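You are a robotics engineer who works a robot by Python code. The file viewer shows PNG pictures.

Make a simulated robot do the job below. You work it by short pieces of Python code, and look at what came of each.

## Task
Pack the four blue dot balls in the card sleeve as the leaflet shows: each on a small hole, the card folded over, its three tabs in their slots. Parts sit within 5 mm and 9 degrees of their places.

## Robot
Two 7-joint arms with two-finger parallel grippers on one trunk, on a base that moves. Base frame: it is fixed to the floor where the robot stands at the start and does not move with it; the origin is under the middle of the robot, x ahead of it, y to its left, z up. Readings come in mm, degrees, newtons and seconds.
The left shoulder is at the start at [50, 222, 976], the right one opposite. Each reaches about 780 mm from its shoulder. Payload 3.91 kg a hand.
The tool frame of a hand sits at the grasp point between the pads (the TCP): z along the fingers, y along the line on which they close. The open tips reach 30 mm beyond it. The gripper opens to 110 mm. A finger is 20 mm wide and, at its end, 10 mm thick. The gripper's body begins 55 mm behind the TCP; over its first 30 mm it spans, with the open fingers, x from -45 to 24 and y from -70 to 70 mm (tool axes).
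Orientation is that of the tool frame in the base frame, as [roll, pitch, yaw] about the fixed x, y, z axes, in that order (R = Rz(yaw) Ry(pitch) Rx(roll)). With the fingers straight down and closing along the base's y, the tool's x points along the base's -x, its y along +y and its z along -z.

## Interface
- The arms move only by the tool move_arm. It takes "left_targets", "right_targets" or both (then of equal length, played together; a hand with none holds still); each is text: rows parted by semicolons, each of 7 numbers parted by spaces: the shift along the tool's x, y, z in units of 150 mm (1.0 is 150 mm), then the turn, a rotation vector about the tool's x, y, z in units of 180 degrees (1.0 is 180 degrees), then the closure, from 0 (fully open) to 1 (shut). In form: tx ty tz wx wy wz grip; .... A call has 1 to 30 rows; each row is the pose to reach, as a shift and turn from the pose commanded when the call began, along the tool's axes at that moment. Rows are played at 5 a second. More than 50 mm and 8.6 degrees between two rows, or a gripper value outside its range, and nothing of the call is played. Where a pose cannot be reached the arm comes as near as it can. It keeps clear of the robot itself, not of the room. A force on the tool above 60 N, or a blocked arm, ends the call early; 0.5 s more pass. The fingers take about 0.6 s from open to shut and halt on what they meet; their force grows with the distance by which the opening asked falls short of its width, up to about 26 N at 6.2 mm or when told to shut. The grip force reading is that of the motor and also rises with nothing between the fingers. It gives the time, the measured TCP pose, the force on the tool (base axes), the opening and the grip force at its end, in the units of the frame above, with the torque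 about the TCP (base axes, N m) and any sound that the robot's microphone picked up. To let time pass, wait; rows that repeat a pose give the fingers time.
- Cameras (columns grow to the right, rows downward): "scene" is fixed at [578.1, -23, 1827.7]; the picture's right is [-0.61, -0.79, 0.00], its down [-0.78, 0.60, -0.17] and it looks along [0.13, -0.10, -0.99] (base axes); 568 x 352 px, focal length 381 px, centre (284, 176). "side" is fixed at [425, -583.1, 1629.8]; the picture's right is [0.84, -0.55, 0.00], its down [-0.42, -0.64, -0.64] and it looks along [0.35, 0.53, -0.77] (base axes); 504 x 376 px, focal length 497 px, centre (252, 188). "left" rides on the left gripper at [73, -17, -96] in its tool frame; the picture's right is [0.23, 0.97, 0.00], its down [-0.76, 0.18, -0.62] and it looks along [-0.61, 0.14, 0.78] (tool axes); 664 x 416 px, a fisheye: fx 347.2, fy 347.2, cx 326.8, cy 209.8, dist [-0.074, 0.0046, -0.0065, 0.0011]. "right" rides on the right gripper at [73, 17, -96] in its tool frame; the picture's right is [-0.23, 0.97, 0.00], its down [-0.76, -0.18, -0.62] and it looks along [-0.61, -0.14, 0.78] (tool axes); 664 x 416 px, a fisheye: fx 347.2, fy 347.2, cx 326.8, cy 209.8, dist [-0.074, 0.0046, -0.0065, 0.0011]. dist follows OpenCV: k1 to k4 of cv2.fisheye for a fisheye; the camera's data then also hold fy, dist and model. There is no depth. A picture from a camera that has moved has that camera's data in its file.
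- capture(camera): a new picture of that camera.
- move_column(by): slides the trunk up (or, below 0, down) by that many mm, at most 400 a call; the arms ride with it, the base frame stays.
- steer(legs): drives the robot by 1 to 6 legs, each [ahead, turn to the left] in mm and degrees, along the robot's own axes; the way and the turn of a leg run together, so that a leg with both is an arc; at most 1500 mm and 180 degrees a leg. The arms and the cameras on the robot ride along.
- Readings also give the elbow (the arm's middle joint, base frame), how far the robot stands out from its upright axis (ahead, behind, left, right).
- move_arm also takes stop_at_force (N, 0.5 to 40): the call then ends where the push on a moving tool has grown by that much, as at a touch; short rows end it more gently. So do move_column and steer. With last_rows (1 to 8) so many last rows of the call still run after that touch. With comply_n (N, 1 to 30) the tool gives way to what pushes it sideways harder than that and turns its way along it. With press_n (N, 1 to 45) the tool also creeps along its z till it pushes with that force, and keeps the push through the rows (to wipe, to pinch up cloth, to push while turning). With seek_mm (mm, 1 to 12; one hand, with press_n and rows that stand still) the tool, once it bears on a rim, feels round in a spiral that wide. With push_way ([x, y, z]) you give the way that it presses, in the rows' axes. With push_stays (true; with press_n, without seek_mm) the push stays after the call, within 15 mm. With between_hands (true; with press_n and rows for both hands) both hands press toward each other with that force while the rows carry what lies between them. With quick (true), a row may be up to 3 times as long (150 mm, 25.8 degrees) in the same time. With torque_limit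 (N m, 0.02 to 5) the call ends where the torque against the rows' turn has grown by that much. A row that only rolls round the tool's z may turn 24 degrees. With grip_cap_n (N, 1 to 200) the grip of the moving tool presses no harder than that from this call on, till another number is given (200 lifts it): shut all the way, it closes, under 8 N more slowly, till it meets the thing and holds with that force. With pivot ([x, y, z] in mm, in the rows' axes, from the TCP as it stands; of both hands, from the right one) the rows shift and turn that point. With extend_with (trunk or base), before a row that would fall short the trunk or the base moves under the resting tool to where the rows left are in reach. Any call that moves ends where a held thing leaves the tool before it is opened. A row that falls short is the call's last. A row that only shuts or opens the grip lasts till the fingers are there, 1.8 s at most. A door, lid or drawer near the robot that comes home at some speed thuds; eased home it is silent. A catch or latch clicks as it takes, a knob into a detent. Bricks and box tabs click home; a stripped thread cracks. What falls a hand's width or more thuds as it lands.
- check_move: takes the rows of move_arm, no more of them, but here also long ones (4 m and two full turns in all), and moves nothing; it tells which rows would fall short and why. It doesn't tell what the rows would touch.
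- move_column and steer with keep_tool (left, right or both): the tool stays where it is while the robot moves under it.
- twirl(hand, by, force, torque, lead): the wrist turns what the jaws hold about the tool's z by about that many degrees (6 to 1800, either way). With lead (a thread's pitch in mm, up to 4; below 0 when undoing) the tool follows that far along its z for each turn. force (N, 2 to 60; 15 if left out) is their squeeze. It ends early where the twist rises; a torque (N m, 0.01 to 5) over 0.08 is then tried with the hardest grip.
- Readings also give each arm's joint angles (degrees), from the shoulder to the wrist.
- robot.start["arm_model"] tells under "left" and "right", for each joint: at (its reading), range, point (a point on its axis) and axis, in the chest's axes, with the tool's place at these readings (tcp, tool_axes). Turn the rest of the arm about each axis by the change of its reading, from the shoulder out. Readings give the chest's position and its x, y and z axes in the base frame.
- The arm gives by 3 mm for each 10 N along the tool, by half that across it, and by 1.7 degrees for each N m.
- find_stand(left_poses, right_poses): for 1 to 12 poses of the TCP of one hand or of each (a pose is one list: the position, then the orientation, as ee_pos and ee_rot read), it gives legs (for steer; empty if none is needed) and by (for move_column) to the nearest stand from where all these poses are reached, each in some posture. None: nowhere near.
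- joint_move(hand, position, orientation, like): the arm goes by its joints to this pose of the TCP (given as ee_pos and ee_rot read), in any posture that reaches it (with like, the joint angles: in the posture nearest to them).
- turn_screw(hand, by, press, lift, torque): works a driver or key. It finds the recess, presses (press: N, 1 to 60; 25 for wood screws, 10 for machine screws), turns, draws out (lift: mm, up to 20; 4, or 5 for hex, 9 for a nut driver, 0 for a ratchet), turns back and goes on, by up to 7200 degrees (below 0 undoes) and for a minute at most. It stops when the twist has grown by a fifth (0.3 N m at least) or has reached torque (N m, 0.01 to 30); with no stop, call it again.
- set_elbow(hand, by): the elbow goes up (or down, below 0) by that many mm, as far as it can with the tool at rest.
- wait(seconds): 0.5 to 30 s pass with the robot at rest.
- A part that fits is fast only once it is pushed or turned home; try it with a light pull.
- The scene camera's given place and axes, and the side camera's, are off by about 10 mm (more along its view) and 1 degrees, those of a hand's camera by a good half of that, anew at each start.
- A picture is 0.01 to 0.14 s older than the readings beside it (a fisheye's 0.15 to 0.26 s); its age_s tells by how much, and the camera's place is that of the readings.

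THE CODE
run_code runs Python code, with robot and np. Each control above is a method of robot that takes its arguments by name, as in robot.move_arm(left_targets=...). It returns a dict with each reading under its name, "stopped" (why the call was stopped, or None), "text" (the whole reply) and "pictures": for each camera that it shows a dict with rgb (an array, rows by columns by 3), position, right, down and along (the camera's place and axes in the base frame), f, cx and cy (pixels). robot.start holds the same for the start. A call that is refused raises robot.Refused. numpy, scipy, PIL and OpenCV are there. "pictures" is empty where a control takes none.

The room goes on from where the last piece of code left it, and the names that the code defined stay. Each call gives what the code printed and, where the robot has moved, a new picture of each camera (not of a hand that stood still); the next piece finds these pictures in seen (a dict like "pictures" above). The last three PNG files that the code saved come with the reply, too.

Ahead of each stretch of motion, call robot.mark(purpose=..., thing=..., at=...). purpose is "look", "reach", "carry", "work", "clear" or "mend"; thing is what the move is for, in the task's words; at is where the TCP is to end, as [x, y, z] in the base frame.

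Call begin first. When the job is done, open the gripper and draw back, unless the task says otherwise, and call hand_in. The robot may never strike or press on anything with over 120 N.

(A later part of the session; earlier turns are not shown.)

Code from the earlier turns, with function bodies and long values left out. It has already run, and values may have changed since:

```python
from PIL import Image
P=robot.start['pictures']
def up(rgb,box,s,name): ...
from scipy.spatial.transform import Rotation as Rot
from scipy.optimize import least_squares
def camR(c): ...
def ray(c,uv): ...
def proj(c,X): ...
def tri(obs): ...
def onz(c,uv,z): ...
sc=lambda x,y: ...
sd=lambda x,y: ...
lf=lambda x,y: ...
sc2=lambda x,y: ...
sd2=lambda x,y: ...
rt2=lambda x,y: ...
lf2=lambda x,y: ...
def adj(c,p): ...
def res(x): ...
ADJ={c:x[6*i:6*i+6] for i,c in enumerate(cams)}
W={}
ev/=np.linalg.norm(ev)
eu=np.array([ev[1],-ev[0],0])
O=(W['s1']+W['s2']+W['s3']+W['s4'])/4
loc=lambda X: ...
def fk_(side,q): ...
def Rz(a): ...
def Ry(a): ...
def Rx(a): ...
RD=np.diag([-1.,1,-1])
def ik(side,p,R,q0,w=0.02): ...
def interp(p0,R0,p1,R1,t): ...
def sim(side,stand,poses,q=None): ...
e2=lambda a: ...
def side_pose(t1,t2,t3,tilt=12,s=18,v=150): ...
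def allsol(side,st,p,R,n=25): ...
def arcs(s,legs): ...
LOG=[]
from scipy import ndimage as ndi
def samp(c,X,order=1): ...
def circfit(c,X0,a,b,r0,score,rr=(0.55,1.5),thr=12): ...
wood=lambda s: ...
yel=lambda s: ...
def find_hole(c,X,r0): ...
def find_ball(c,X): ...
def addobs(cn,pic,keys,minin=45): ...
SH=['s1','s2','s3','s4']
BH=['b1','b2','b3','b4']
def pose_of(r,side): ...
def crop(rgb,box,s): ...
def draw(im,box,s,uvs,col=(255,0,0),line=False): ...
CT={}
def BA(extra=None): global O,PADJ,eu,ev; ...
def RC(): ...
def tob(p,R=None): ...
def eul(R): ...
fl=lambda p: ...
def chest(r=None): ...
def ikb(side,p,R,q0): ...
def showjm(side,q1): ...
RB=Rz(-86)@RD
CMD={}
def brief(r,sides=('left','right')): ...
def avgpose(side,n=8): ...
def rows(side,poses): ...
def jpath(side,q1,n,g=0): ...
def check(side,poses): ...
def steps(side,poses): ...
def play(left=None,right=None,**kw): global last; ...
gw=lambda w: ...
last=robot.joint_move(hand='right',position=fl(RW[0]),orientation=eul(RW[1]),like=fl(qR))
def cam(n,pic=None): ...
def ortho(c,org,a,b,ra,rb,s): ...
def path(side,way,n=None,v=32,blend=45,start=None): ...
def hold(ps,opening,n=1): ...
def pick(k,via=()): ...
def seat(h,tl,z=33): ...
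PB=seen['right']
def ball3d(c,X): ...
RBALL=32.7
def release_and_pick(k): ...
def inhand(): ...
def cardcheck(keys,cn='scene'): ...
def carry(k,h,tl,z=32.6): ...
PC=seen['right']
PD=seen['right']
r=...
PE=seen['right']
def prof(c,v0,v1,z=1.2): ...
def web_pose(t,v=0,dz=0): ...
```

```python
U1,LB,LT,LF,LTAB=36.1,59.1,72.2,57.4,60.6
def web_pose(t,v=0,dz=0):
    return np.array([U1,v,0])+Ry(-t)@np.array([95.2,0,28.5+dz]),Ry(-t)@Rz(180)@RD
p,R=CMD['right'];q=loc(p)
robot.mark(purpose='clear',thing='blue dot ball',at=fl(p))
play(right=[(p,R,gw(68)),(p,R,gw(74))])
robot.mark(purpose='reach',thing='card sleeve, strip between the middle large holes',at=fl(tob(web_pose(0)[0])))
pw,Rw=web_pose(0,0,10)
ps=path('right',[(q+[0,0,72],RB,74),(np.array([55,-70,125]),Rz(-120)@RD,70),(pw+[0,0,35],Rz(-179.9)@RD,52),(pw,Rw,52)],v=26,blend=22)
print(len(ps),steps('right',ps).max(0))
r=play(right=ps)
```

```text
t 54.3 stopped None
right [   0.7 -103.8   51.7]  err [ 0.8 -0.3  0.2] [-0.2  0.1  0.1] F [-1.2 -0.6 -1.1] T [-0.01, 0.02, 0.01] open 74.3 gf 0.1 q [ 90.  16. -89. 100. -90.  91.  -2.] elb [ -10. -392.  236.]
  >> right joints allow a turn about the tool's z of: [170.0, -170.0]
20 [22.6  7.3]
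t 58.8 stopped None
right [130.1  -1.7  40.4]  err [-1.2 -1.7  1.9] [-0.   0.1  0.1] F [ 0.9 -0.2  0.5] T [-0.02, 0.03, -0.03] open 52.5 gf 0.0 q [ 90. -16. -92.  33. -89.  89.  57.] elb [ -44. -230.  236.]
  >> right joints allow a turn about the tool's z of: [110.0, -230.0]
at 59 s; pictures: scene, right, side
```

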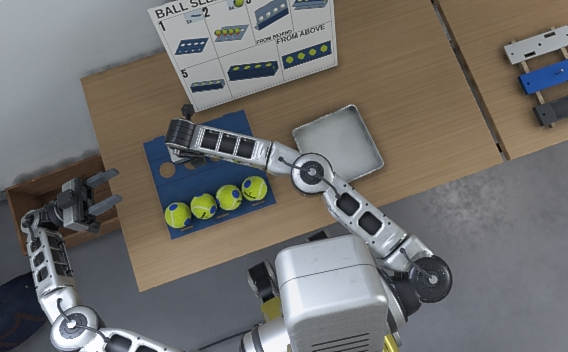

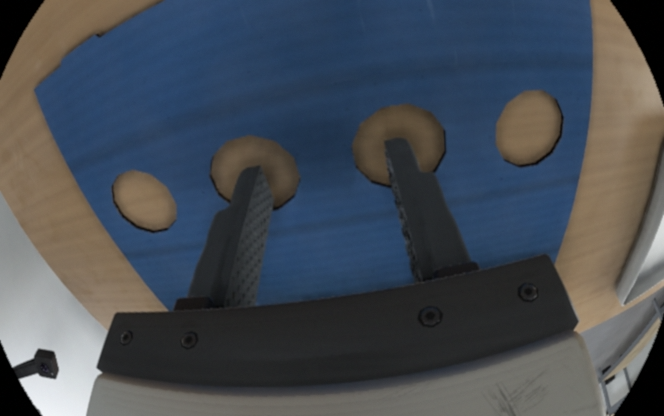

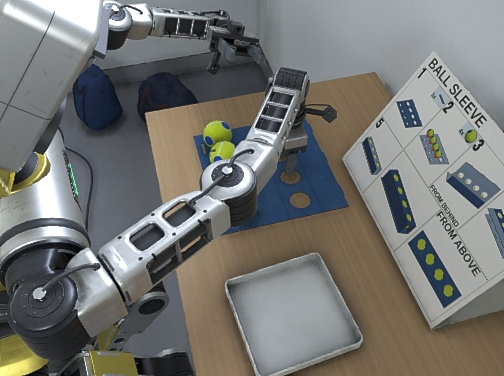

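```python
PF=seen['right']
def toolcam(side,p,R,rgb):
    c=adj(CT[side],ADJ[side]);Rc=R@camR(c);c['position']=p+R@c['position'];c['right'],c['down'],c['along']=Rc.T;c['rgb']=rgb;return c
c=toolcam('right',*CMD['right'],PF['rgb'])
uvs=[]
for k in BH:
    f=find_hole(c,W[k],22);print(k,loc(f[0])-loc(W[k]),f[1:]);uvs.append(proj(c,f[0])[0])
Wm=np.array([tob([131.3,v,0]) for v in(103.8,34.6,-34.6,-103.8)])
def rr(x):
    c=toolcam('right',CMD['right'][0]+RC()@x[:3],Rot.from_rotvec(RC()@x[3:],degrees=True).as_matrix()@CMD['right'][1],None)
    return np.r_[((proj(c,Wm)-uvs)/.3).ravel(),x[3:]/.15]
s=least_squares(rr,np.zeros(6));print(np.round(s.x,2).tolist(),s.fun)
cs=cam('scene')
for h in SH:
    f=find_ball(cs,W[h]+[0,0,32]);print(h,loc(onz(cs,proj(cs,f[0])[0],O[2]+32)),f[1:])
```

```text
b1 [0.8 1.1 0. ] (np.float64(20.966415952367313), 72)
b2 [0.4 0.6 0. ] (np.float64(21.48563634548127), 58)
b3 [0.3 0.2 0. ] (np.float64(21.4690753612338), 60)
b4 [ 0.3 -0.4  0. ] (np.float64(21.156363869007052), 72)
[-0.77, -0.39, -0.59, 0.06, 0.0, 0.03] [-0.   0.6 -0.  -0.6  0.1 -0.1 -0.1  0.2  0.4  0.   0.2]
s1 [  0.1 103.9  32. ] (np.float64(32.466790693636746), 39)
s2 [-0.6 34.  32. ] (np.float64(32.60517852912799), 39)
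s3 [  0.  -34.5  32. ] (np.float64(33.05082528457534), 48)
s4 [   0.5 -102.9   32. ] (np.float64(33.14637497357637), 51)
at 59 s; pictures: none, as the robot has not moved
```

```python
pw,Rw=web_pose(0,0,-2.5);pw=pw+[0.8,0.6,0]
pstart=CMD['right']
r=play(right=path('right',[(pw,Rw,46)],n=8),stop_at_force=2.5)
def online(side,a,b):
    p,R=pose_of(last,side);d=b[0]-a[0];t=np.clip((p-a[0])@d/(d@d),0,1);CMD[side]=interp(*a,*b,t)
if r['stopped']: online('right',pstart,tob(pw,Rw))
print(loc(CMD['right'][0]))
p,R=CMD['right']
robot.mark(purpose='work',thing='card sleeve, pinch the strip to lift it',at=fl(p))
r=play(right=[(p,R,gw(36)),(p,R,1.),(p,R,1.)],grip_cap_n=16)
```

```text
t 60.7 stopped stopped in row 7 (right hand): the force on the tool changed by as much as was asked; the commanded pose now lies on the row's line, as far along as the tool got
right [131.8   1.3  30. ]  err [-0.3  0.7  4. ] [0.1 0.  0.1] F [ 0.2 -0.4  0. ] T [-0.02, 0.03, -0.03] open 46.5 gf 0.1 q [ 89. -17. -92.  32. -89.  88.  56.] elb [ -44. -229.  230.]
  >> right joints allow a turn about the tool's z of: [110.0, -220.0]
  >> stopped in row 7 (right hand): the force on the tool changed by as much as was asked; the commanded pose now lies on the row's line, as far along as the tool got
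[131.8   0.4  30. ]
t 61.8 stopped None
right [131.7   1.   30.1]  err [-0.2  0.6  0.1] [0.1 0.  0.1] F [ 1.1 -0.7 -0.5] T [-0.01, -0.01, -0.01] open 29.9 gf 13.6 q [ 89. -17. -92.  32. -89.  88.  56.] elb [ -47. -229.  231.]
  >> right joints allow a turn about the tool's z of: [110.0, -220.0]
at 62 s; pictures: scene, right, side
```

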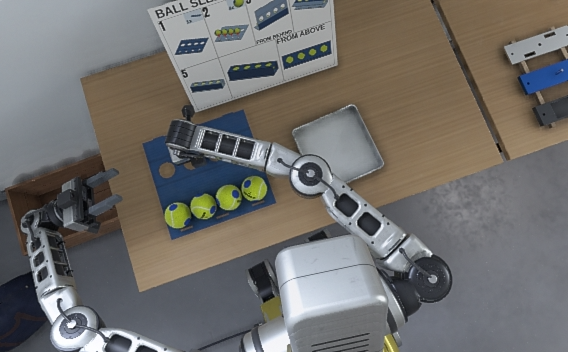

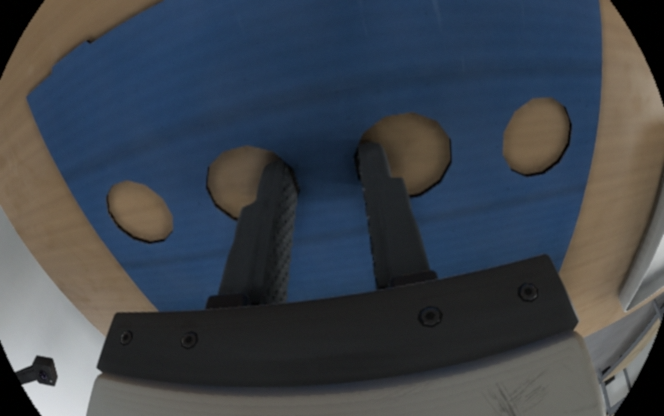

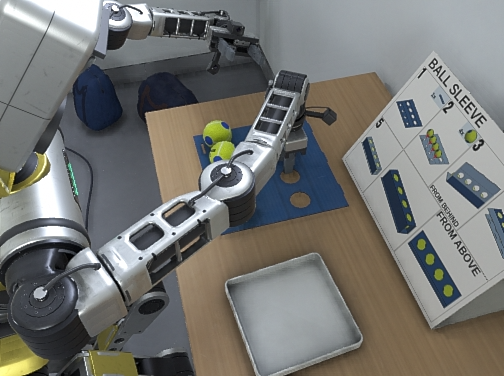

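```python
PG=seen['right']
def pnp_top(rgb,t):
    # top panel holes seen from the right hand; returns the hand's offset against the panel
    c=toolcam('right',*G0,rgb);uvs=[]
    for k in ['b1','b2','b3','b4']:
        f=find_hole(c,W[k],22);uvs.append(proj(c,f[0])[0])
    def rr(x):
        c=toolcam('right',G0[0]+RC()@x[:3],Rot.from_rotvec(RC()@x[3:],degrees=True).as_matrix()@G0[1],None)
        return np.r_[((proj(c,Wm)-uvs)/.3).ravel(),x[3:]/.15]
    s=least_squares(rr,np.zeros(6));print(np.round(s.x,2).tolist(),s.fun)
G0=CMD['right'];pnp_top(PG['rgb'],0)
H1=np.array([U1+0.5,0,1.0])
def lift_pose(t):
    return tob(H1+Ry(-t)@(loc(G0[0])-H1),Ry(-t)@RC().T@G0[1])
robot.mark(purpose='work',thing='card sleeve, fold the back up',at=fl(lift_pose(70)[0]))
r=play(right=[(*lift_pose(t),1.) for t in(1,3,6,9,12,15,18,21,23.5,25)])
```

```text
[-0.59, -0.31, -0.25, -0.08, 0.0, -0.04] [-0.1  0.1  0.4 -0.9 -0.6  1.1  0.4 -0.4 -0.6  0.  -0.3]
t 64.3 stopped None
right [109.1  -0.5  69.1]  err [-1.6 -0.9  1.6] [-0.1  0.2 -0. ] F [ 1.3  0.2 -0.9] T [-0.08, 0.06, -0.04] open 29.8 gf 13.7 q [  98.   -5.  -99.   71. -104.   81.   86.] elb [ -25. -281.  270.]
  >> right joints allow a turn about the tool's z of: [90.0, -260.0]
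at 64 s; pictures: scene, right, side
```

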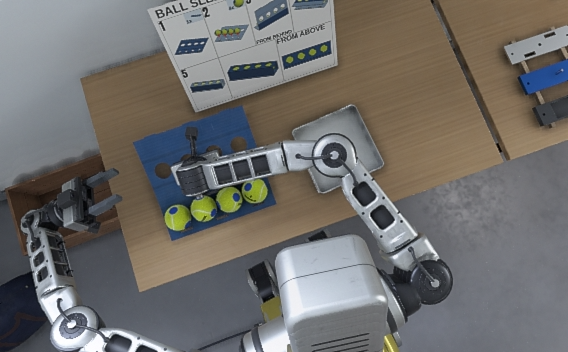

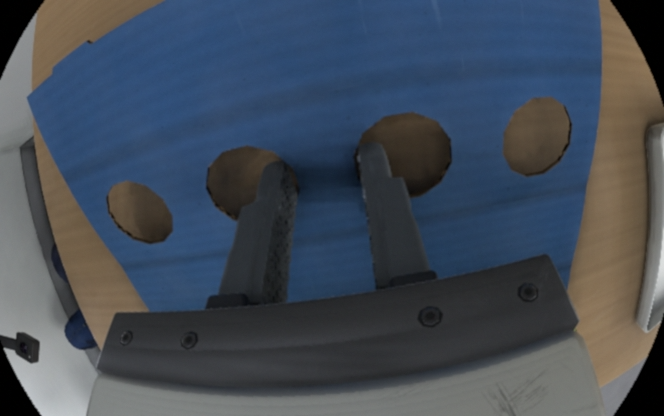

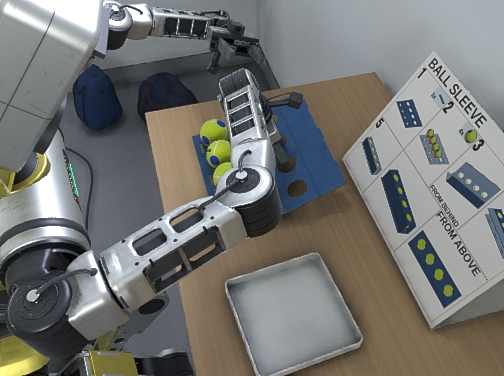

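```python
HL=146.2
def frames(s):
    du,dv,yaw,t0,t1,t2,t3=s[:7]
    Rb=Rz(yaw);o=np.array([du,dv,0.])+Rb@np.array([-51.6,0,0]);out=[];a=0
    for t,L in((t0,51.6+U1),(t1,LB),(t2,LT),(t3,LF)):
        a+=t;R=Rb@Ry(-a);out.append((o,R,L));o=o+R@[L,0,0]
    return out
def cardlines(s):
    fr=frames(s);L=[];an=np.linspace(0,2*np.pi,37)
    def poly(i,pts,n=12):
        pts=np.array(pts,float);pts=np.concatenate([np.linspace(a,b,n) for a,b in zip(pts,pts[1:])])
        L.append(O+(fr[i][0]+np.c_[pts,np.zeros(len(pts))]@fr[i][1].T)@RC().T)
    for i in range(4):poly(i,[(0,-HL),(fr[i][2],-HL),(fr[i][2],HL),(0,HL),(0,-HL)])
    for v in(-103.8,-34.6,34.6,103.8):poly(2,np.c_[36.1+21.7*np.cos(an),v+21.7*np.sin(an)],2)
    for v in(-100.4,0,100.4):
        poly(0,[(12.9,v-17),(18.1,v-17),(18.1,v+17),(12.9,v+17),(12.9,v-17)],3);poly(3,[(LF,v-15),(LTAB,v-15),(LTAB,v+15),(LF,v+15)],3)
    return L
def ballpos(s):
    o,R,_=frames(s)[0];return [tob(o+R@[51.6,v,32]) for v in(103.8,34.6,-34.6,-103.8)]
def overlay(c,s,box,sc_,balls=True):
    im=crop(c['rgb'],box,sc_)
    for l in cardlines(s):draw(im,box,sc_,proj(c,l),line=True)
    if balls:
      for X in ballpos(s):
        d=X-c['position'];D=np.linalg.norm(d);d/=D;a=np.cross(d,[1,0,.1]);a/=np.linalg.norm(a);b=np.cross(d,a);an=np.linspace(0,2*np.pi,50)[:,None]
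        draw(im,box,sc_,proj(c,X+RBALL/np.sqrt(1-(RBALL/D)**2)*(np.cos(an)*a+np.sin(an)*b)),(255,0,255),line=True)
    return im
cs,cd=cam('scene'),cam('side')
for h in SH[:3]:
    X=W[h]+[-4,0,38]
    f=find_ball(cs,X);g=find_ball(cd,X);T=tri([(cs,proj(cs,f[0])[0]),(cd,proj(cd,g[0])[0])]);print(h,loc(T[0]),T[1],f[2],g[2])
S=[-4,0,0,8,4,13,0]
Image.fromarray(overlay(cs,S,(125,95,290,250),6)).save('a.png')
Image.fromarray(overlay(cd,S,(180,90,360,245),6)).save('b.png')
Image.fromarray(overlay(cam('right'),S,(0,0,664,416),2,False)).save('c.png')
```

```text
s1 [ -6.2 110.1  19.1] [4.7, 4.7] 40 20
s2 [-6.3 35.4 34.2] [0.8, 0.8] 36 29
s3 [ -6.4 -34.   36.1] [0.5, 0.5] 47 22
at 64 s; pictures: a.png, b.png, c.png
```

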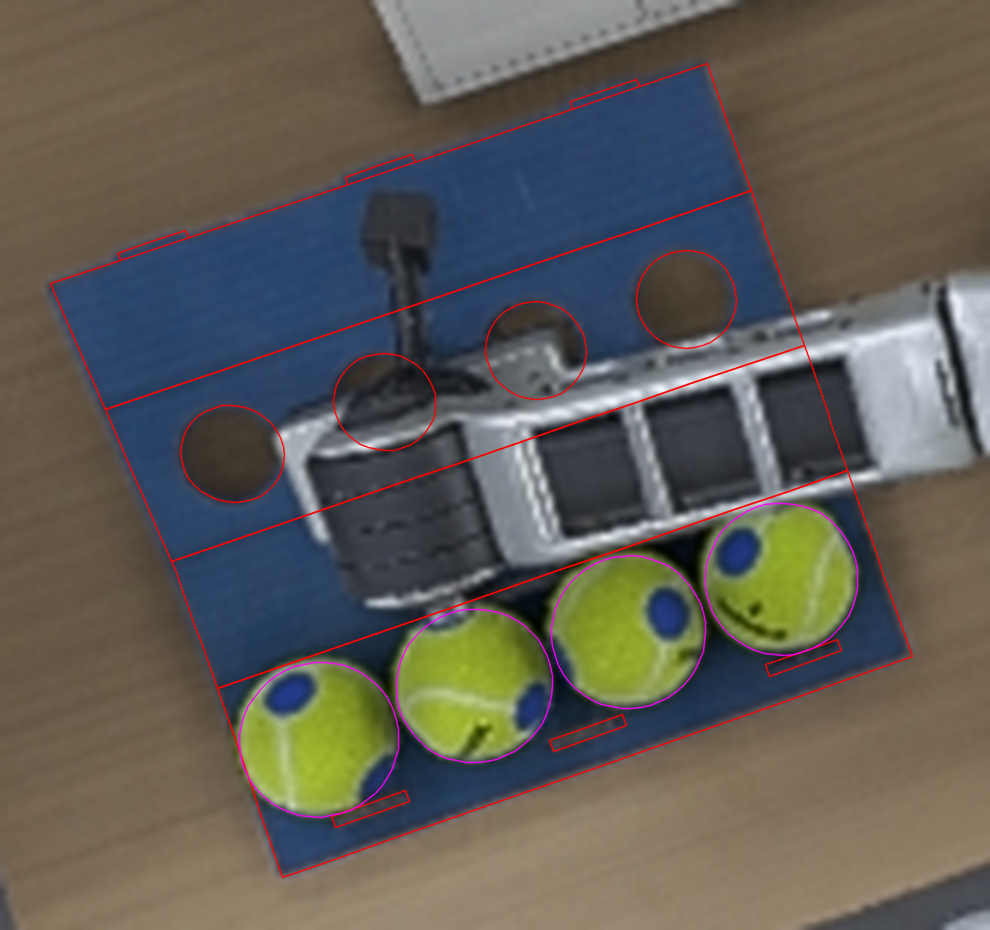

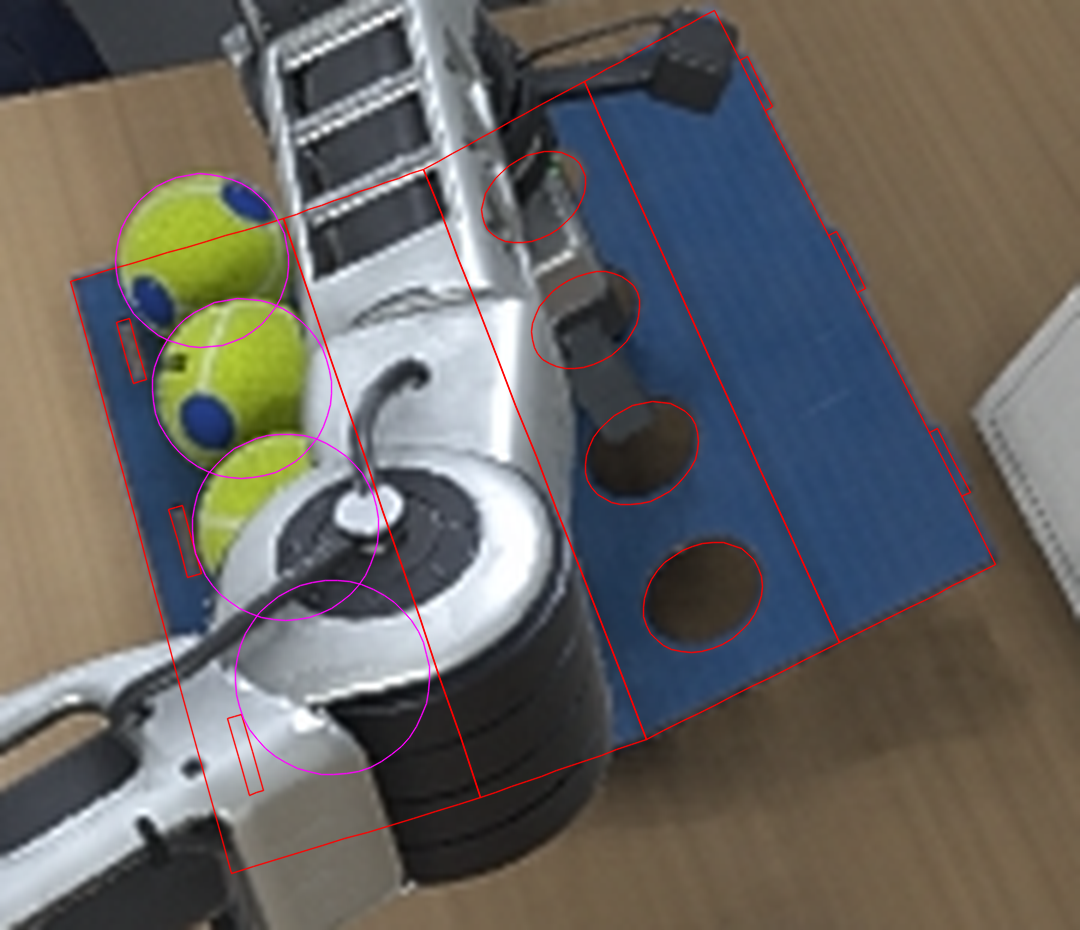

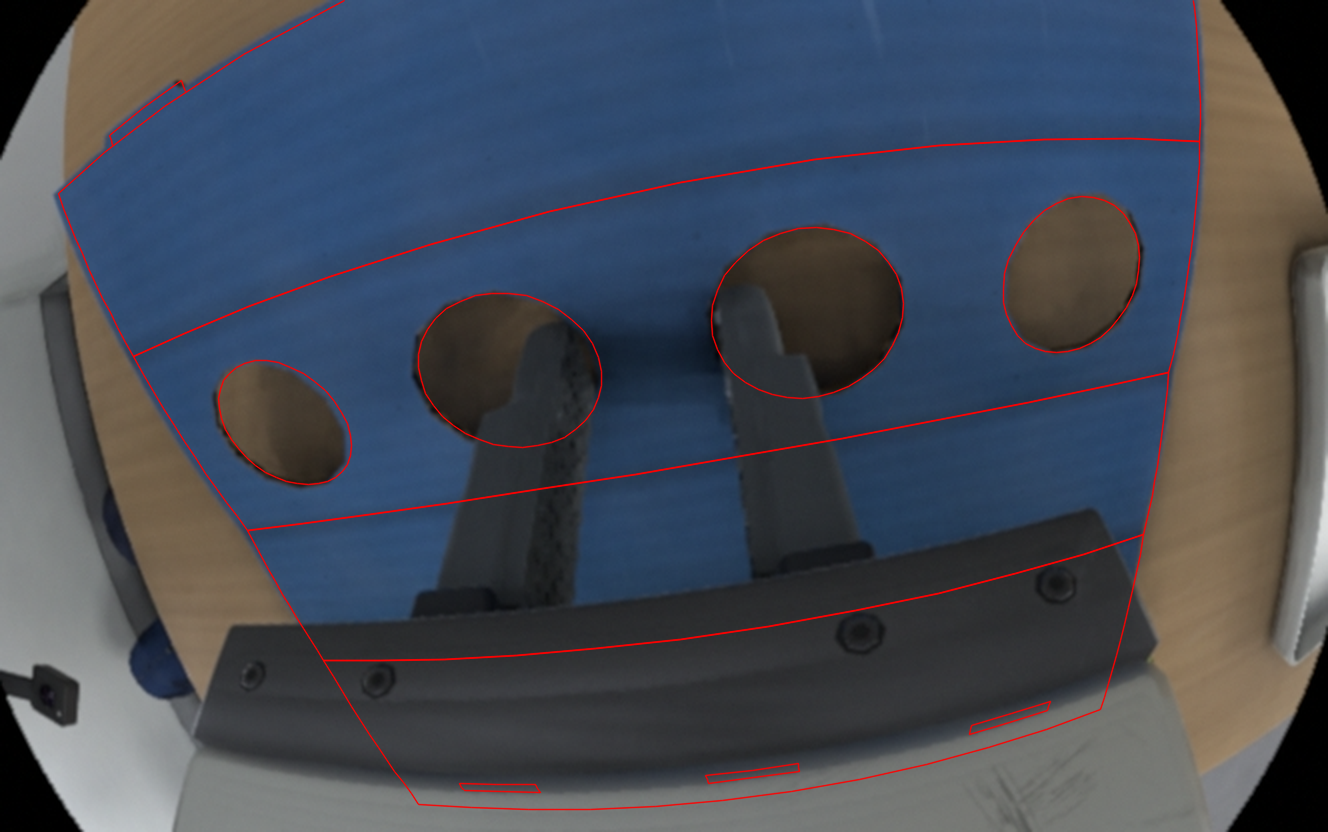

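```python
def edgepts():
    E=[]
    for i,L in enumerate((51.6+U1,LB,LT,LF)):
        for a in np.arange(4,L-2,5):
            for sg in(-1,1):E.append((i,a,sg*HL,0,sg))
    for v in np.arange(-140,141,8):
        E.append((0,0,v,-1,0))
        if min(abs(abs(v)-100.4),abs(v))>20:E.append((3,LF,v,1,0))
    for v in(-103.8,-34.6,34.6,103.8):
        for an in np.arange(0,360,20):
            c_,s_=np.cos(np.radians(an)),np.sin(np.radians(an));E.append((2,36.1+21.7*c_,v+21.7*s_,-c_,-s_))
    return np.array(E)
EP=edgepts()
def edge3d(s):
    fr=frames(s);o=np.array([f[0] for f in fr])[EP[:,0].astype(int)];R=np.array([f[1] for f in fr])[EP[:,0].astype(int)]
    X=o+R[:,:,0]*EP[:,1:2]+R[:,:,1]*EP[:,2:3];N=R[:,:,0]*EP[:,3:4]+R[:,:,1]*EP[:,4:5]
    return O+X@RC().T,N@RC().T,R[:,:,2]@RC().T
def blu(a): return (a[...,2]-a[...,0])/(a.sum(-1)+40)
def fitcard(cs_,s,prior=None,rng_=(4,3,2)):
    s=np.array(s,float);s00=s.copy()
    for rg in rng_:
        M=[]
        for c in cs_:
            X,N,Z=edge3d(s);V=X-c['position'];V/=np.linalg.norm(V,axis=1)[:,None]
            sg=-np.sign((V*Z).sum(1)*(V*N).sum(1))*1.5;X=X+Z*sg[:,None]
            T=np.cross(Z,N);uv=proj(c,X);t=proj(c,X+T)-uv;n=np.c_[t[:,1],-t[:,0]];n/=np.linalg.norm(n,axis=1)[:,None]
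            n*=np.sign(((proj(c,X+N)-uv)*n).sum(1))[:,None]
            k=2 if c.get('model') else 1
            ds=np.linspace(-rg*k-2,rg*k+2,61);q=uv[:,None]+ds[None,:,None]*n[:,None]
            im=c['rgb'].astype(float);a=np.stack([ndi.map_coordinates(im[...,j],[q[...,1]-.5,q[...,0]-.5],order=1,cval=0) for j in range(3)],-1)
            b=a[...,2]-a[...,0];g=-ndi.gaussian_filter1d(b,.5/(ds[1]-ds[0]),axis=1,order=1);i=g.argmax(1)
            ok=(blu(a[:,:4]).mean(1)>.12)&(blu(a[:,-4:]).mean(1)<-.04)&(np.abs(ds[i])<rg*k)&(np.abs((V*Z).sum(1))>.1)
            M.append((c,ok,uv+ds[i][:,None]*n,n,sg,k))
        def res(s):
            X,N,Z=edge3d(s);r=[((proj(c,(X+Z*sg[:,None])[ok])-m[ok])*n[ok]).sum(1)/(.4*k*k) for c,ok,m,n,sg,k in M if ok.any()]
            return np.concatenate(r+[(s-s00)/20]+([prior(s)] if prior else []))
        f=least_squares(res,s,loss='cauchy',f_scale=1.5);s=f.x
    print('fit',s,'n',[int(m[1].sum()) for m in M],'med',round(float(np.median(np.abs(f.fun))),2),'sd',np.sqrt(np.diag(np.linalg.inv(f.jac.T@f.jac))))
    return s
S=fitcard([cs,cd,cam('right')],S)
GR=loc(G0[0])-[U1+LB+0.5,0,0.3]
def top_pose(s):
    o,R,_=frames([s[0],0,0,*s[3:]])[2];return tob(o+[0.5,0,0.3]+R@GR,R@RC().T@G0[1])
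print(loc(top_pose(S)[0]),loc(CMD['right'][0]))
def follow(side,fn,s0,s1,n,g=1.):
    s0=np.array(s0,float);s1=np.array(s1,float);p0,R0=fn(s0);dp=CMD[side][0]-p0;dR=Rot.from_matrix(CMD[side][1]@R0.T).as_rotvec()
    w=np.minimum(1,np.minimum(np.arange(n)+.8,n-np.arange(n)-.2)/2);out=[]
    for t in np.cumsum(w)/w.sum():
        p,R=fn(s0+(s1-s0)*t);out.append((p+dp*(1-t),Rot.from_rotvec(dR*(1-t)).as_matrix()@R,g))
    return out
S1=[S[0],0,0,0,34,17,0]
r=play(right=follow('right',top_pose,S,S1,9))
```

```text
fit [-3.   0.6  0.1  6.3 11.2  6.1  2.8] n [159, 100, 122] med 0.33 sd [0.1 0.1 0.  0.4 1.1 1.2 1.2]
[110.7   0.4  69.3] [110.7   0.4  67.5]
t 66.6 stopped None
right [81.8 -0.9 80.5]  err [-0.4 -1.3  0.4] [0.1 0.2 0.2] F [ 1.  -0.7 -0.4] T [0.05, 0.13, -0.01] open 29.8 gf 13.5 q [ 103.   -8. -109.   90. -126.   85.  112.] elb [ -34. -273.  295.]
  >> right joints allow a turn about the tool's z of: [80.0, -210.0]
at 67 s; pictures: scene, right, side
```

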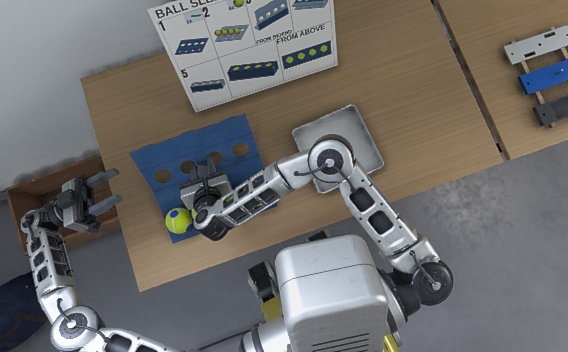

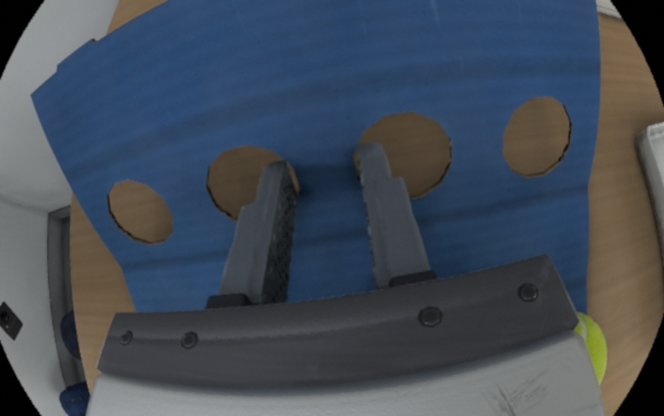

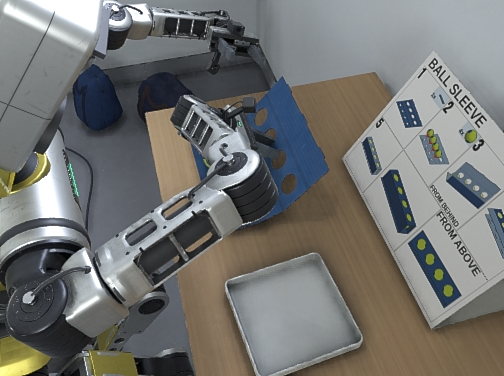

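```python
def look(s,cn=('scene','side','right'),prior=None,rng_=(4,3,2),fit=True):
    cs_=[cam(n) for n in cn]
    if fit:s=fitcard(cs_,s,prior,rng_)
    Image.fromarray(np.hstack([overlay(cam('scene'),s,(120,105,290,265),4.5),overlay(cam('side'),s,(170,70,340,230),4.5)])).save('a.png')
    for n,f in zip([n for n in cn if n in('left','right')],['b.png','c.png']):Image.fromarray(overlay(cam(n),s,(0,0,664,416),2)).save(f)
    return s
S=look([-7,0.5,0,4,24,23,3])
```

```text
fit [-10.7   0.3   0.2   7.8  16.1  23.4   3.9] n [161, 123, 110] med 0.35 sd [0.2 0.1 0.  0.4 1.2 1.1 0.7]
at 67 s; pictures: a.png, b.png
```

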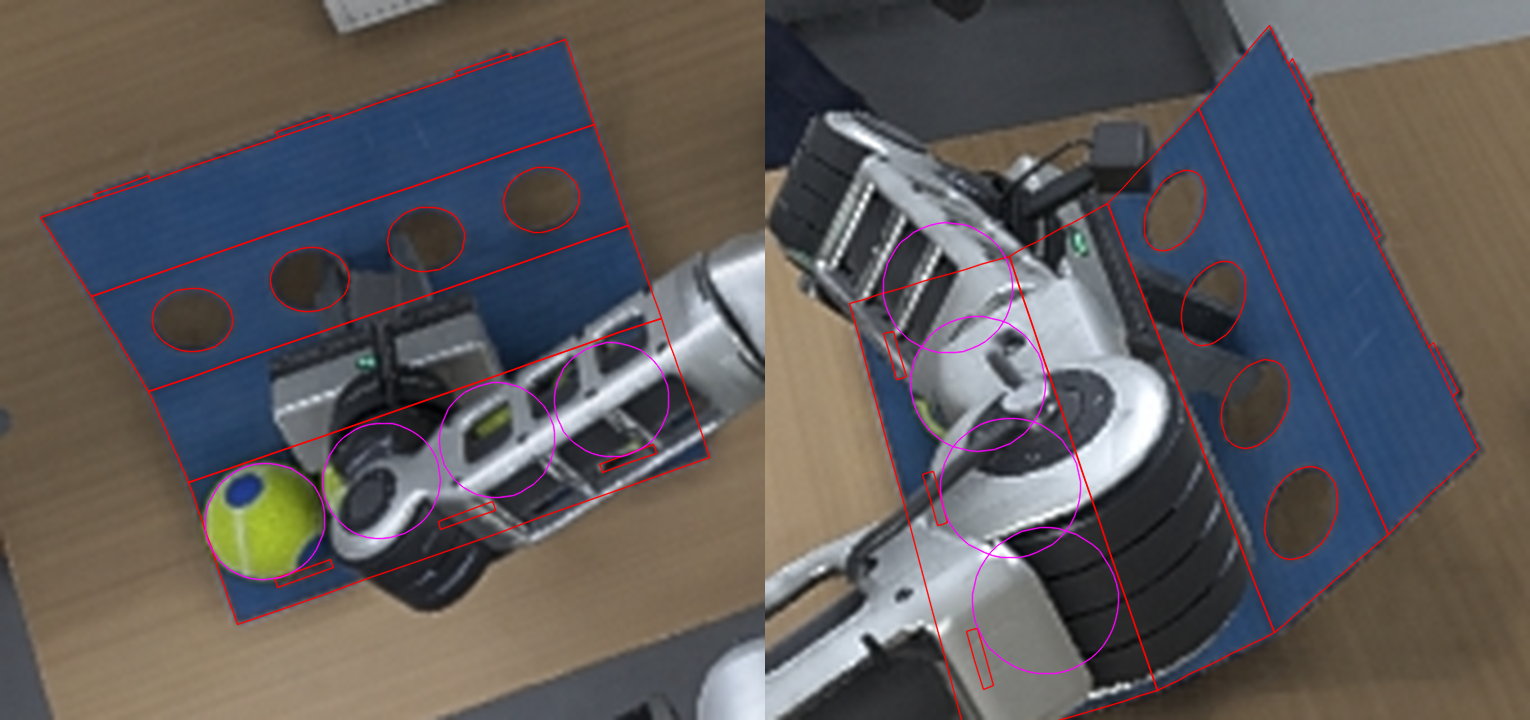

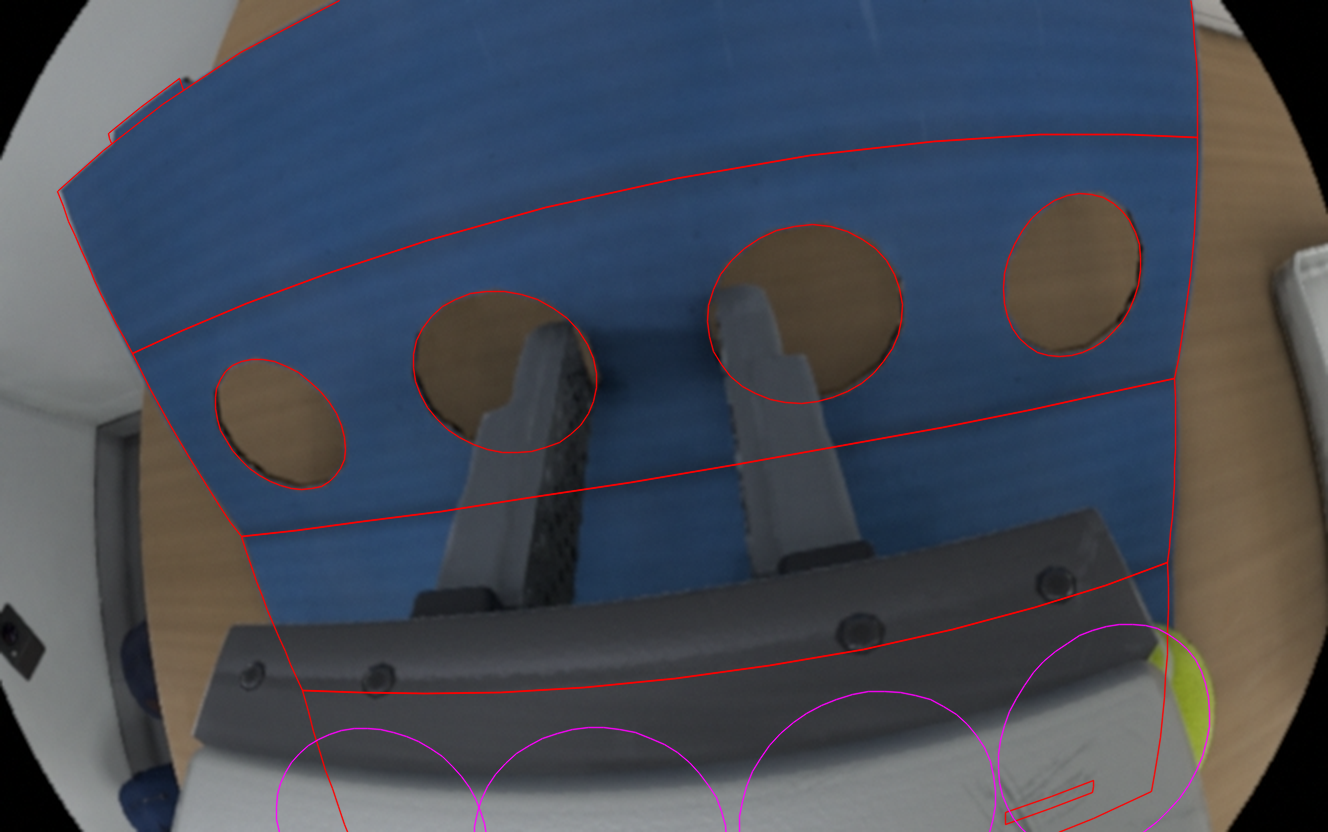

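```python
def boxlines(o,A,lo,hi):
    L=[]
    for k in range(3):
        i,j=[a for a in range(3) if a!=k]
        for a in(lo[i],hi[i]):
            for b in(lo[j],hi[j]):
                p=np.zeros((2,3));p[:,i]=a;p[:,j]=b;p[:,k]=[lo[k],hi[k]];L.append(o+p@A.T)
    return L
def handlines(side):
    c=CT[side]
    return boxlines(c['position'],camR(c),[-15,-15,-24],[15,15,0])+boxlines(np.zeros(3),np.eye(3),[-45,-22,-115],[-24,22,-78])+boxlines(np.zeros(3),np.eye(3),[-24,-50,-100],[24,50,-55])
def handov(c,side,r,ctr=None,w=50,s=7):
    p,R=pose_of(r,side);u=proj(c,p+R@[20,0,-80])[0].astype(int);box=(u[0]-w,u[1]-w,u[0]+w,u[1]+w);im=crop(c['rgb'],box,s)
    for l in handlines(side):draw(im,box,s,proj(c,p+l@R.T),line=True)
    return im
L2=LOG[2]
a=[handov(cam('side',L2['pics']['side']),'left',L2['r']),handov(cam('side',P['side']),'left',LOG[0]['r']),handov(cam('scene',L2['pics']['scene']),'right',L2['r']),handov(cam('side'),'left',last)]
Image.fromarray(np.vstack([np.hstack(a[:2]),np.hstack(a[2:])])).save('a.png')
```

```text
at 67 s; pictures: a.png
```

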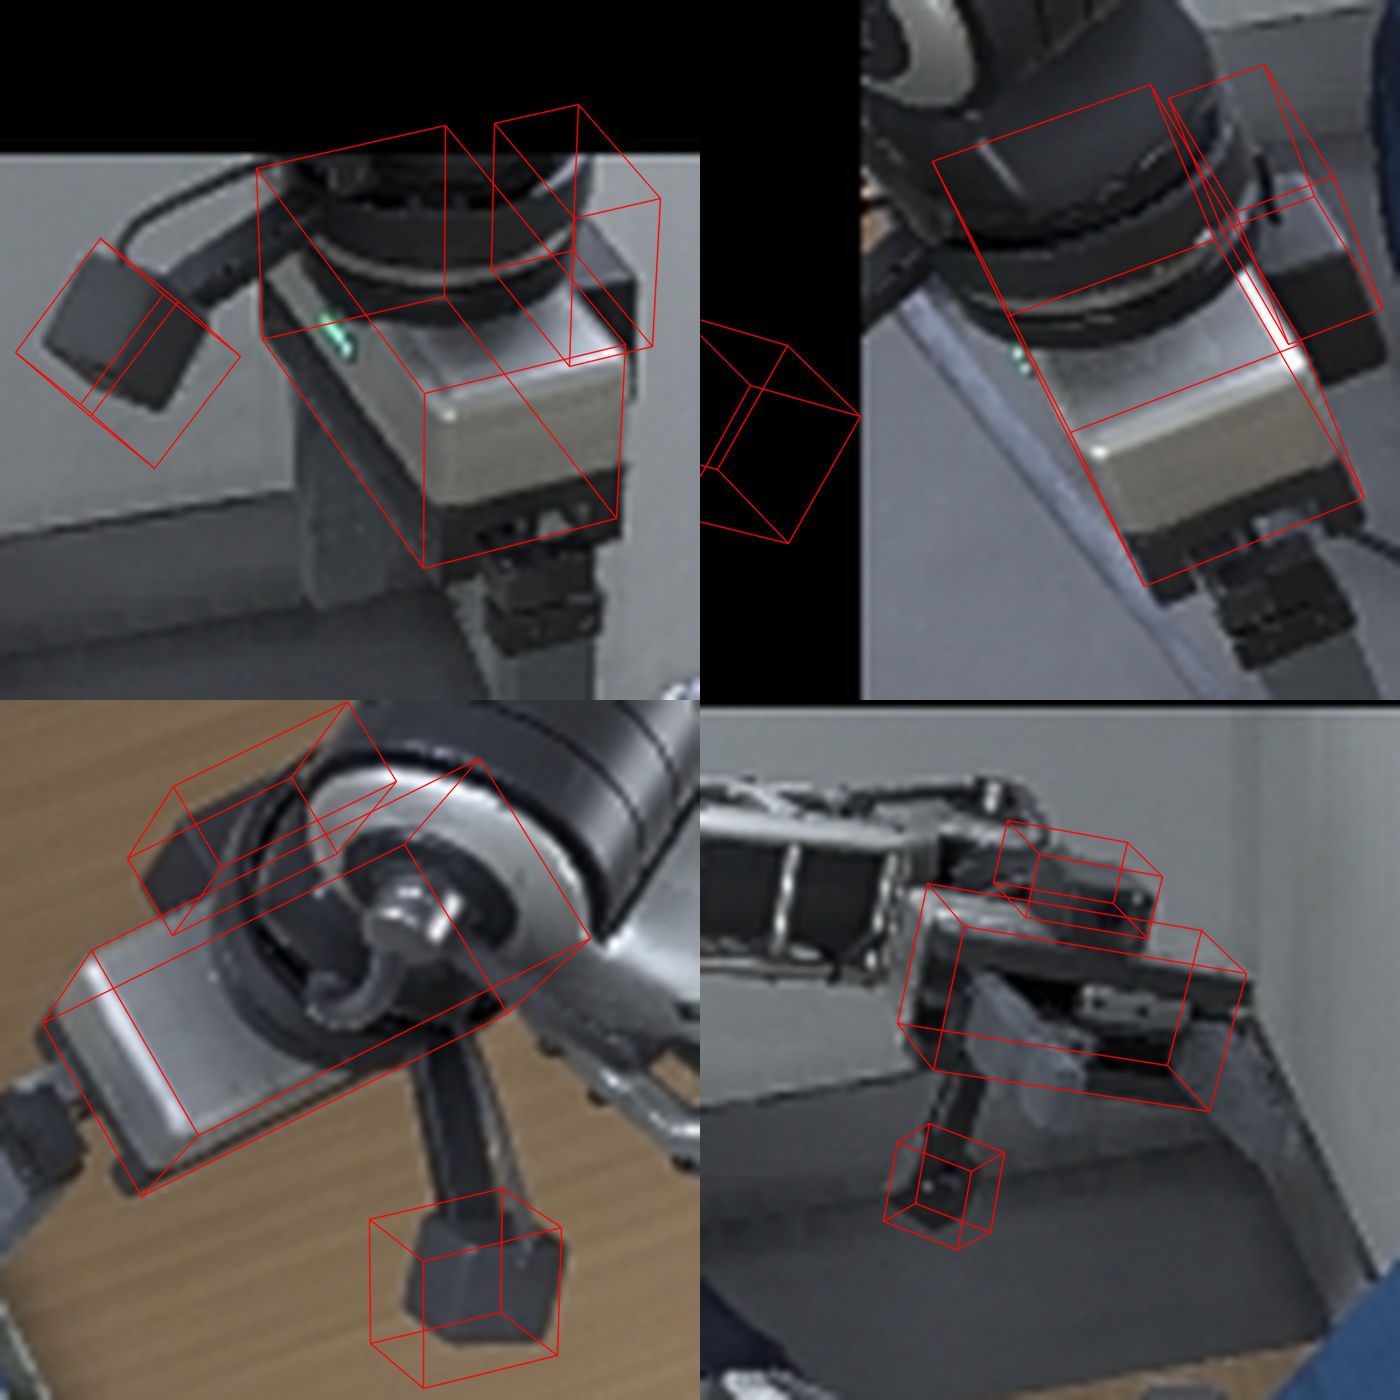

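```python
def left_pose(s,v=159.,tilt=8,sa=13.5):
    o,R,_=frames(s)[3];c,s_=np.cos(np.radians(tilt)),np.sin(np.radians(tilt))
    z=np.array([s_,-c,0]);x=np.array([-c,-s_,0])
    return tob(o+R@[sa,v,0],R@np.array([x,np.cross(z,x),z]).T)
def lowest(side,p,R):
    c=CT[side];a=np.concatenate(boxlines(c['position'],camR(c),[-12,-12,-24],[12,12,0]));b=np.concatenate(boxlines(np.zeros(3),np.eye(3),[-45,-22,-96],[-24,22,-62])+boxlines(np.zeros(3),np.eye(3),[-24,-52,-96],[24,52,-53]))
    return [round(loc(p+(x@R.T)[np.argmin((x@R.T)[:,2])])[2],1) for x in(a,b)]
print(loc(left_pose(S)[0]),lowest('left',*left_pose(S)),lowest('left',*left_pose([-11,0,0,0,90,90,90])))
check('left',[(*left_pose(S,186),.6),(*left_pose(S),.6)]+[(*left_pose([-11,0,0,0,*t]),1) for t in [(40,30,15),(55,45,40),(70,65,65),(82,80,82),(90,90,90)]])
def hold_pose(s,dz=0,tilt=48,yaw=72,u=-52.5,v=-137):
    R=Rz(yaw)@Ry(-tilt)@Rz(180)@RD
    c=np.array([s[0],s[1],0])+Rz(s[2])@[u,v,1.5+dz]
    return c-R@[-10,0,30],R
p,R=CMD['right']
check('right',[(p-30*R[:,2],R,.6),(*tob([-20,-90,135],Rz(35)@Ry(-50)@Rz(180)@RD),1),(*tob(*hold_pose(S,70)),1),(*tob(*hold_pose(S)),1)])
print(hold_pose(S),lowest('right',*tob(*hold_pose(S))))
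```

```text
[135.5 159.8  99.4] [np.float64(17.9), np.float64(37.9)] [np.float64(120.5), np.float64(9.7)]
left hand would fall short: row 1 (row 1: joint 6 at its end (1 is at the shoulder); short by 12.0 mm and 3.0 degrees; another posture of the arm reaches the last pose; with extend_with the robot looks for a place from which the rows are in reach)
right hand would fall short: row 3, 4 (row 3: joint 4 at its end (1 is at the shoulder); short by 36.0 mm and 14.0 degrees; another posture of the arm reaches the last pose; with extend_with the robot looks for a place from which the rows are in reach)
(array([ -67.6, -151.7,   29. ]), array([[ 0.2,  1. ,  0.2],
       [ 0.6, -0.3,  0.7],
       [ 0.7, -0. , -0.7]])) [np.float64(143.7), np.float64(37.0)]
at 67 s; pictures: scene, side
```

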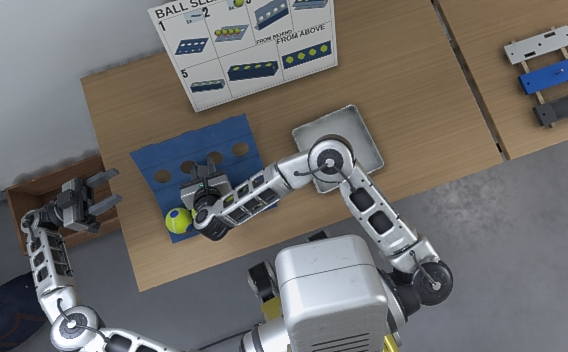

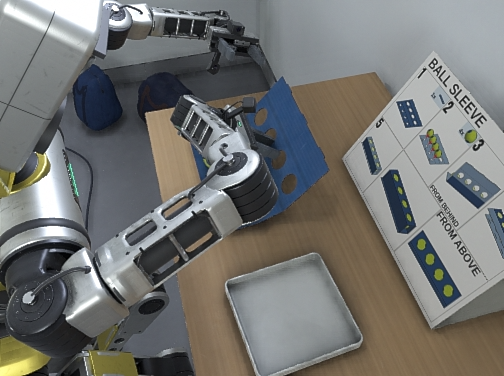

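```python
S2=[-14,0.3,0.2,8,26,27,0]
print(frames(S2)[2][0],loc(left_pose(S2)[0]),lowest('left',*left_pose(S2)))
check('left',[(*left_pose(S2,186),.6),(*left_pose(S2),.6)]+[(*left_pose([-15,0,0,0,*t]),1) for t in [(45,35,20),(55,45,40),(70,65,65),(82,80,82),(90,90,90)]])
p,R=top_pose(S2)
for yaw,tl in((90,48),(82,48),(82,42)):
    print(yaw,tl)
    check('right',[(p,R,1),(p-30*R[:,2],R,.6),(*tob([-5,-100,135],Rz(45)@Ry(-50)@Rz(180)@RD),1),(*tob(*hold_pose(S2,50,tl,yaw)),1),(*tob(*hold_pose(S2,0,tl,yaw)),1)])
    q,e=ikb('right',*tob(*hold_pose(S2,0,tl,yaw)),[90,50,-90,130,-90,50,0]);print(q,e)
```

```text
[70.2  0.6 45.3] [111.2 159.7 120.2] [np.float64(26.3), np.float64(62.5)]
every row is in reach
90 48
every row is in reach
[  77.5   56.2  -95.8  134.  -102.3   35.4   -5.4] 0.005207039098101611
82 48
every row is in reach
[  72.6   56.5  -92.1  138.2 -118.6   38.9   13.1] 0.014440998765811825
82 42
every row is in reach
[  77.4   52.4  -93.1  137.5 -115.4   45.9   15.9] 0.012141460007906694
at 67 s; pictures: scene, side
```

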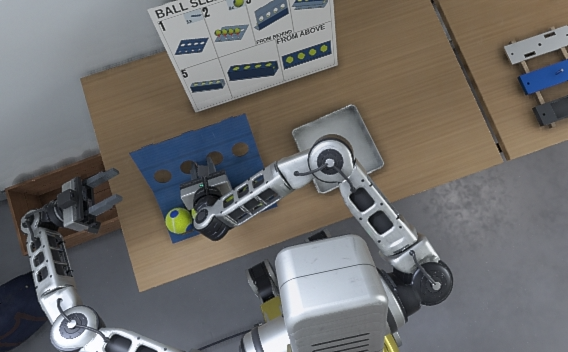

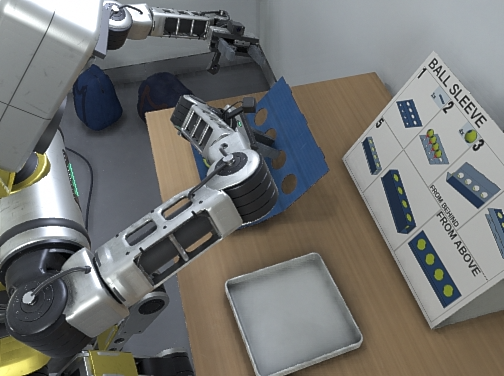

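```python
robot.mark(purpose='work',thing='card sleeve, fold the back up',at=fl(top_pose(S2)[0]))
pl,Rl=left_pose(S2,186)
r=play(right=follow('right',top_pose,S1,S2,7),left=path('left',[(loc(pl),RC().T@Rl,36)],n=7))
```

```text
t 68.3 stopped None
left [112.5 187.2 122. ]  err [1.4 0.5 1.8] [-0.1  0.1  0. ] F [-0.6  0.3  1.1] T [0.01, 0.03, 0.01] open 37.2 gf 0.1 q [  84.   38. -121.   32.   30.  106.   98.] elb [-153.  276.  198.]
right [62.3 -0.3 91.4]  err [-0.  -0.7 -0.1] [0.  0.4 0.2] F [ 0.8 -0.3 -0.1] T [-0.09, 0.16, 0.0] open 29.7 gf 15.5 q [ 105.  -11. -112.   95. -133.   92.  120.] elb [ -39. -254.  303.]
  >> left joints allow a turn about the tool's z of: [280.0, -80.0]
  >> right joints allow a turn about the tool's z of: [70.0, -110.0]
at 68 s; pictures: scene, right, left, side
```

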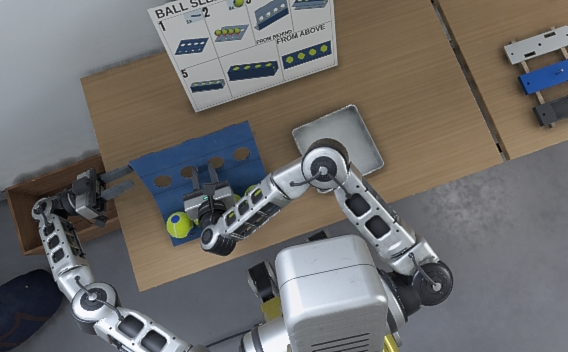

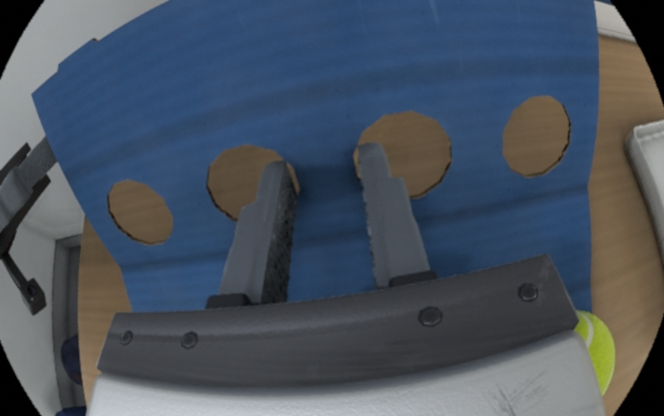

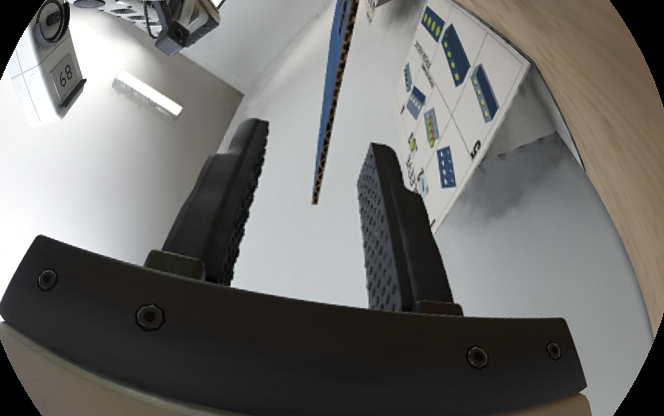

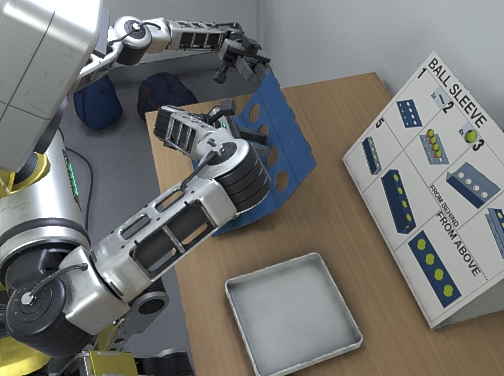

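```python
S=look(S2,cn=('scene','side','right','left'))
```

```text
fit [-18.8   0.5   0.2  13.2  13.   30.8   3.5] n [156, 138, 94, 0] med 0.45 sd [0.2 0.1 0.1 0.3 0.8 0.9 0.7]
at 68 s; pictures: a.png, b.png, c.png
```

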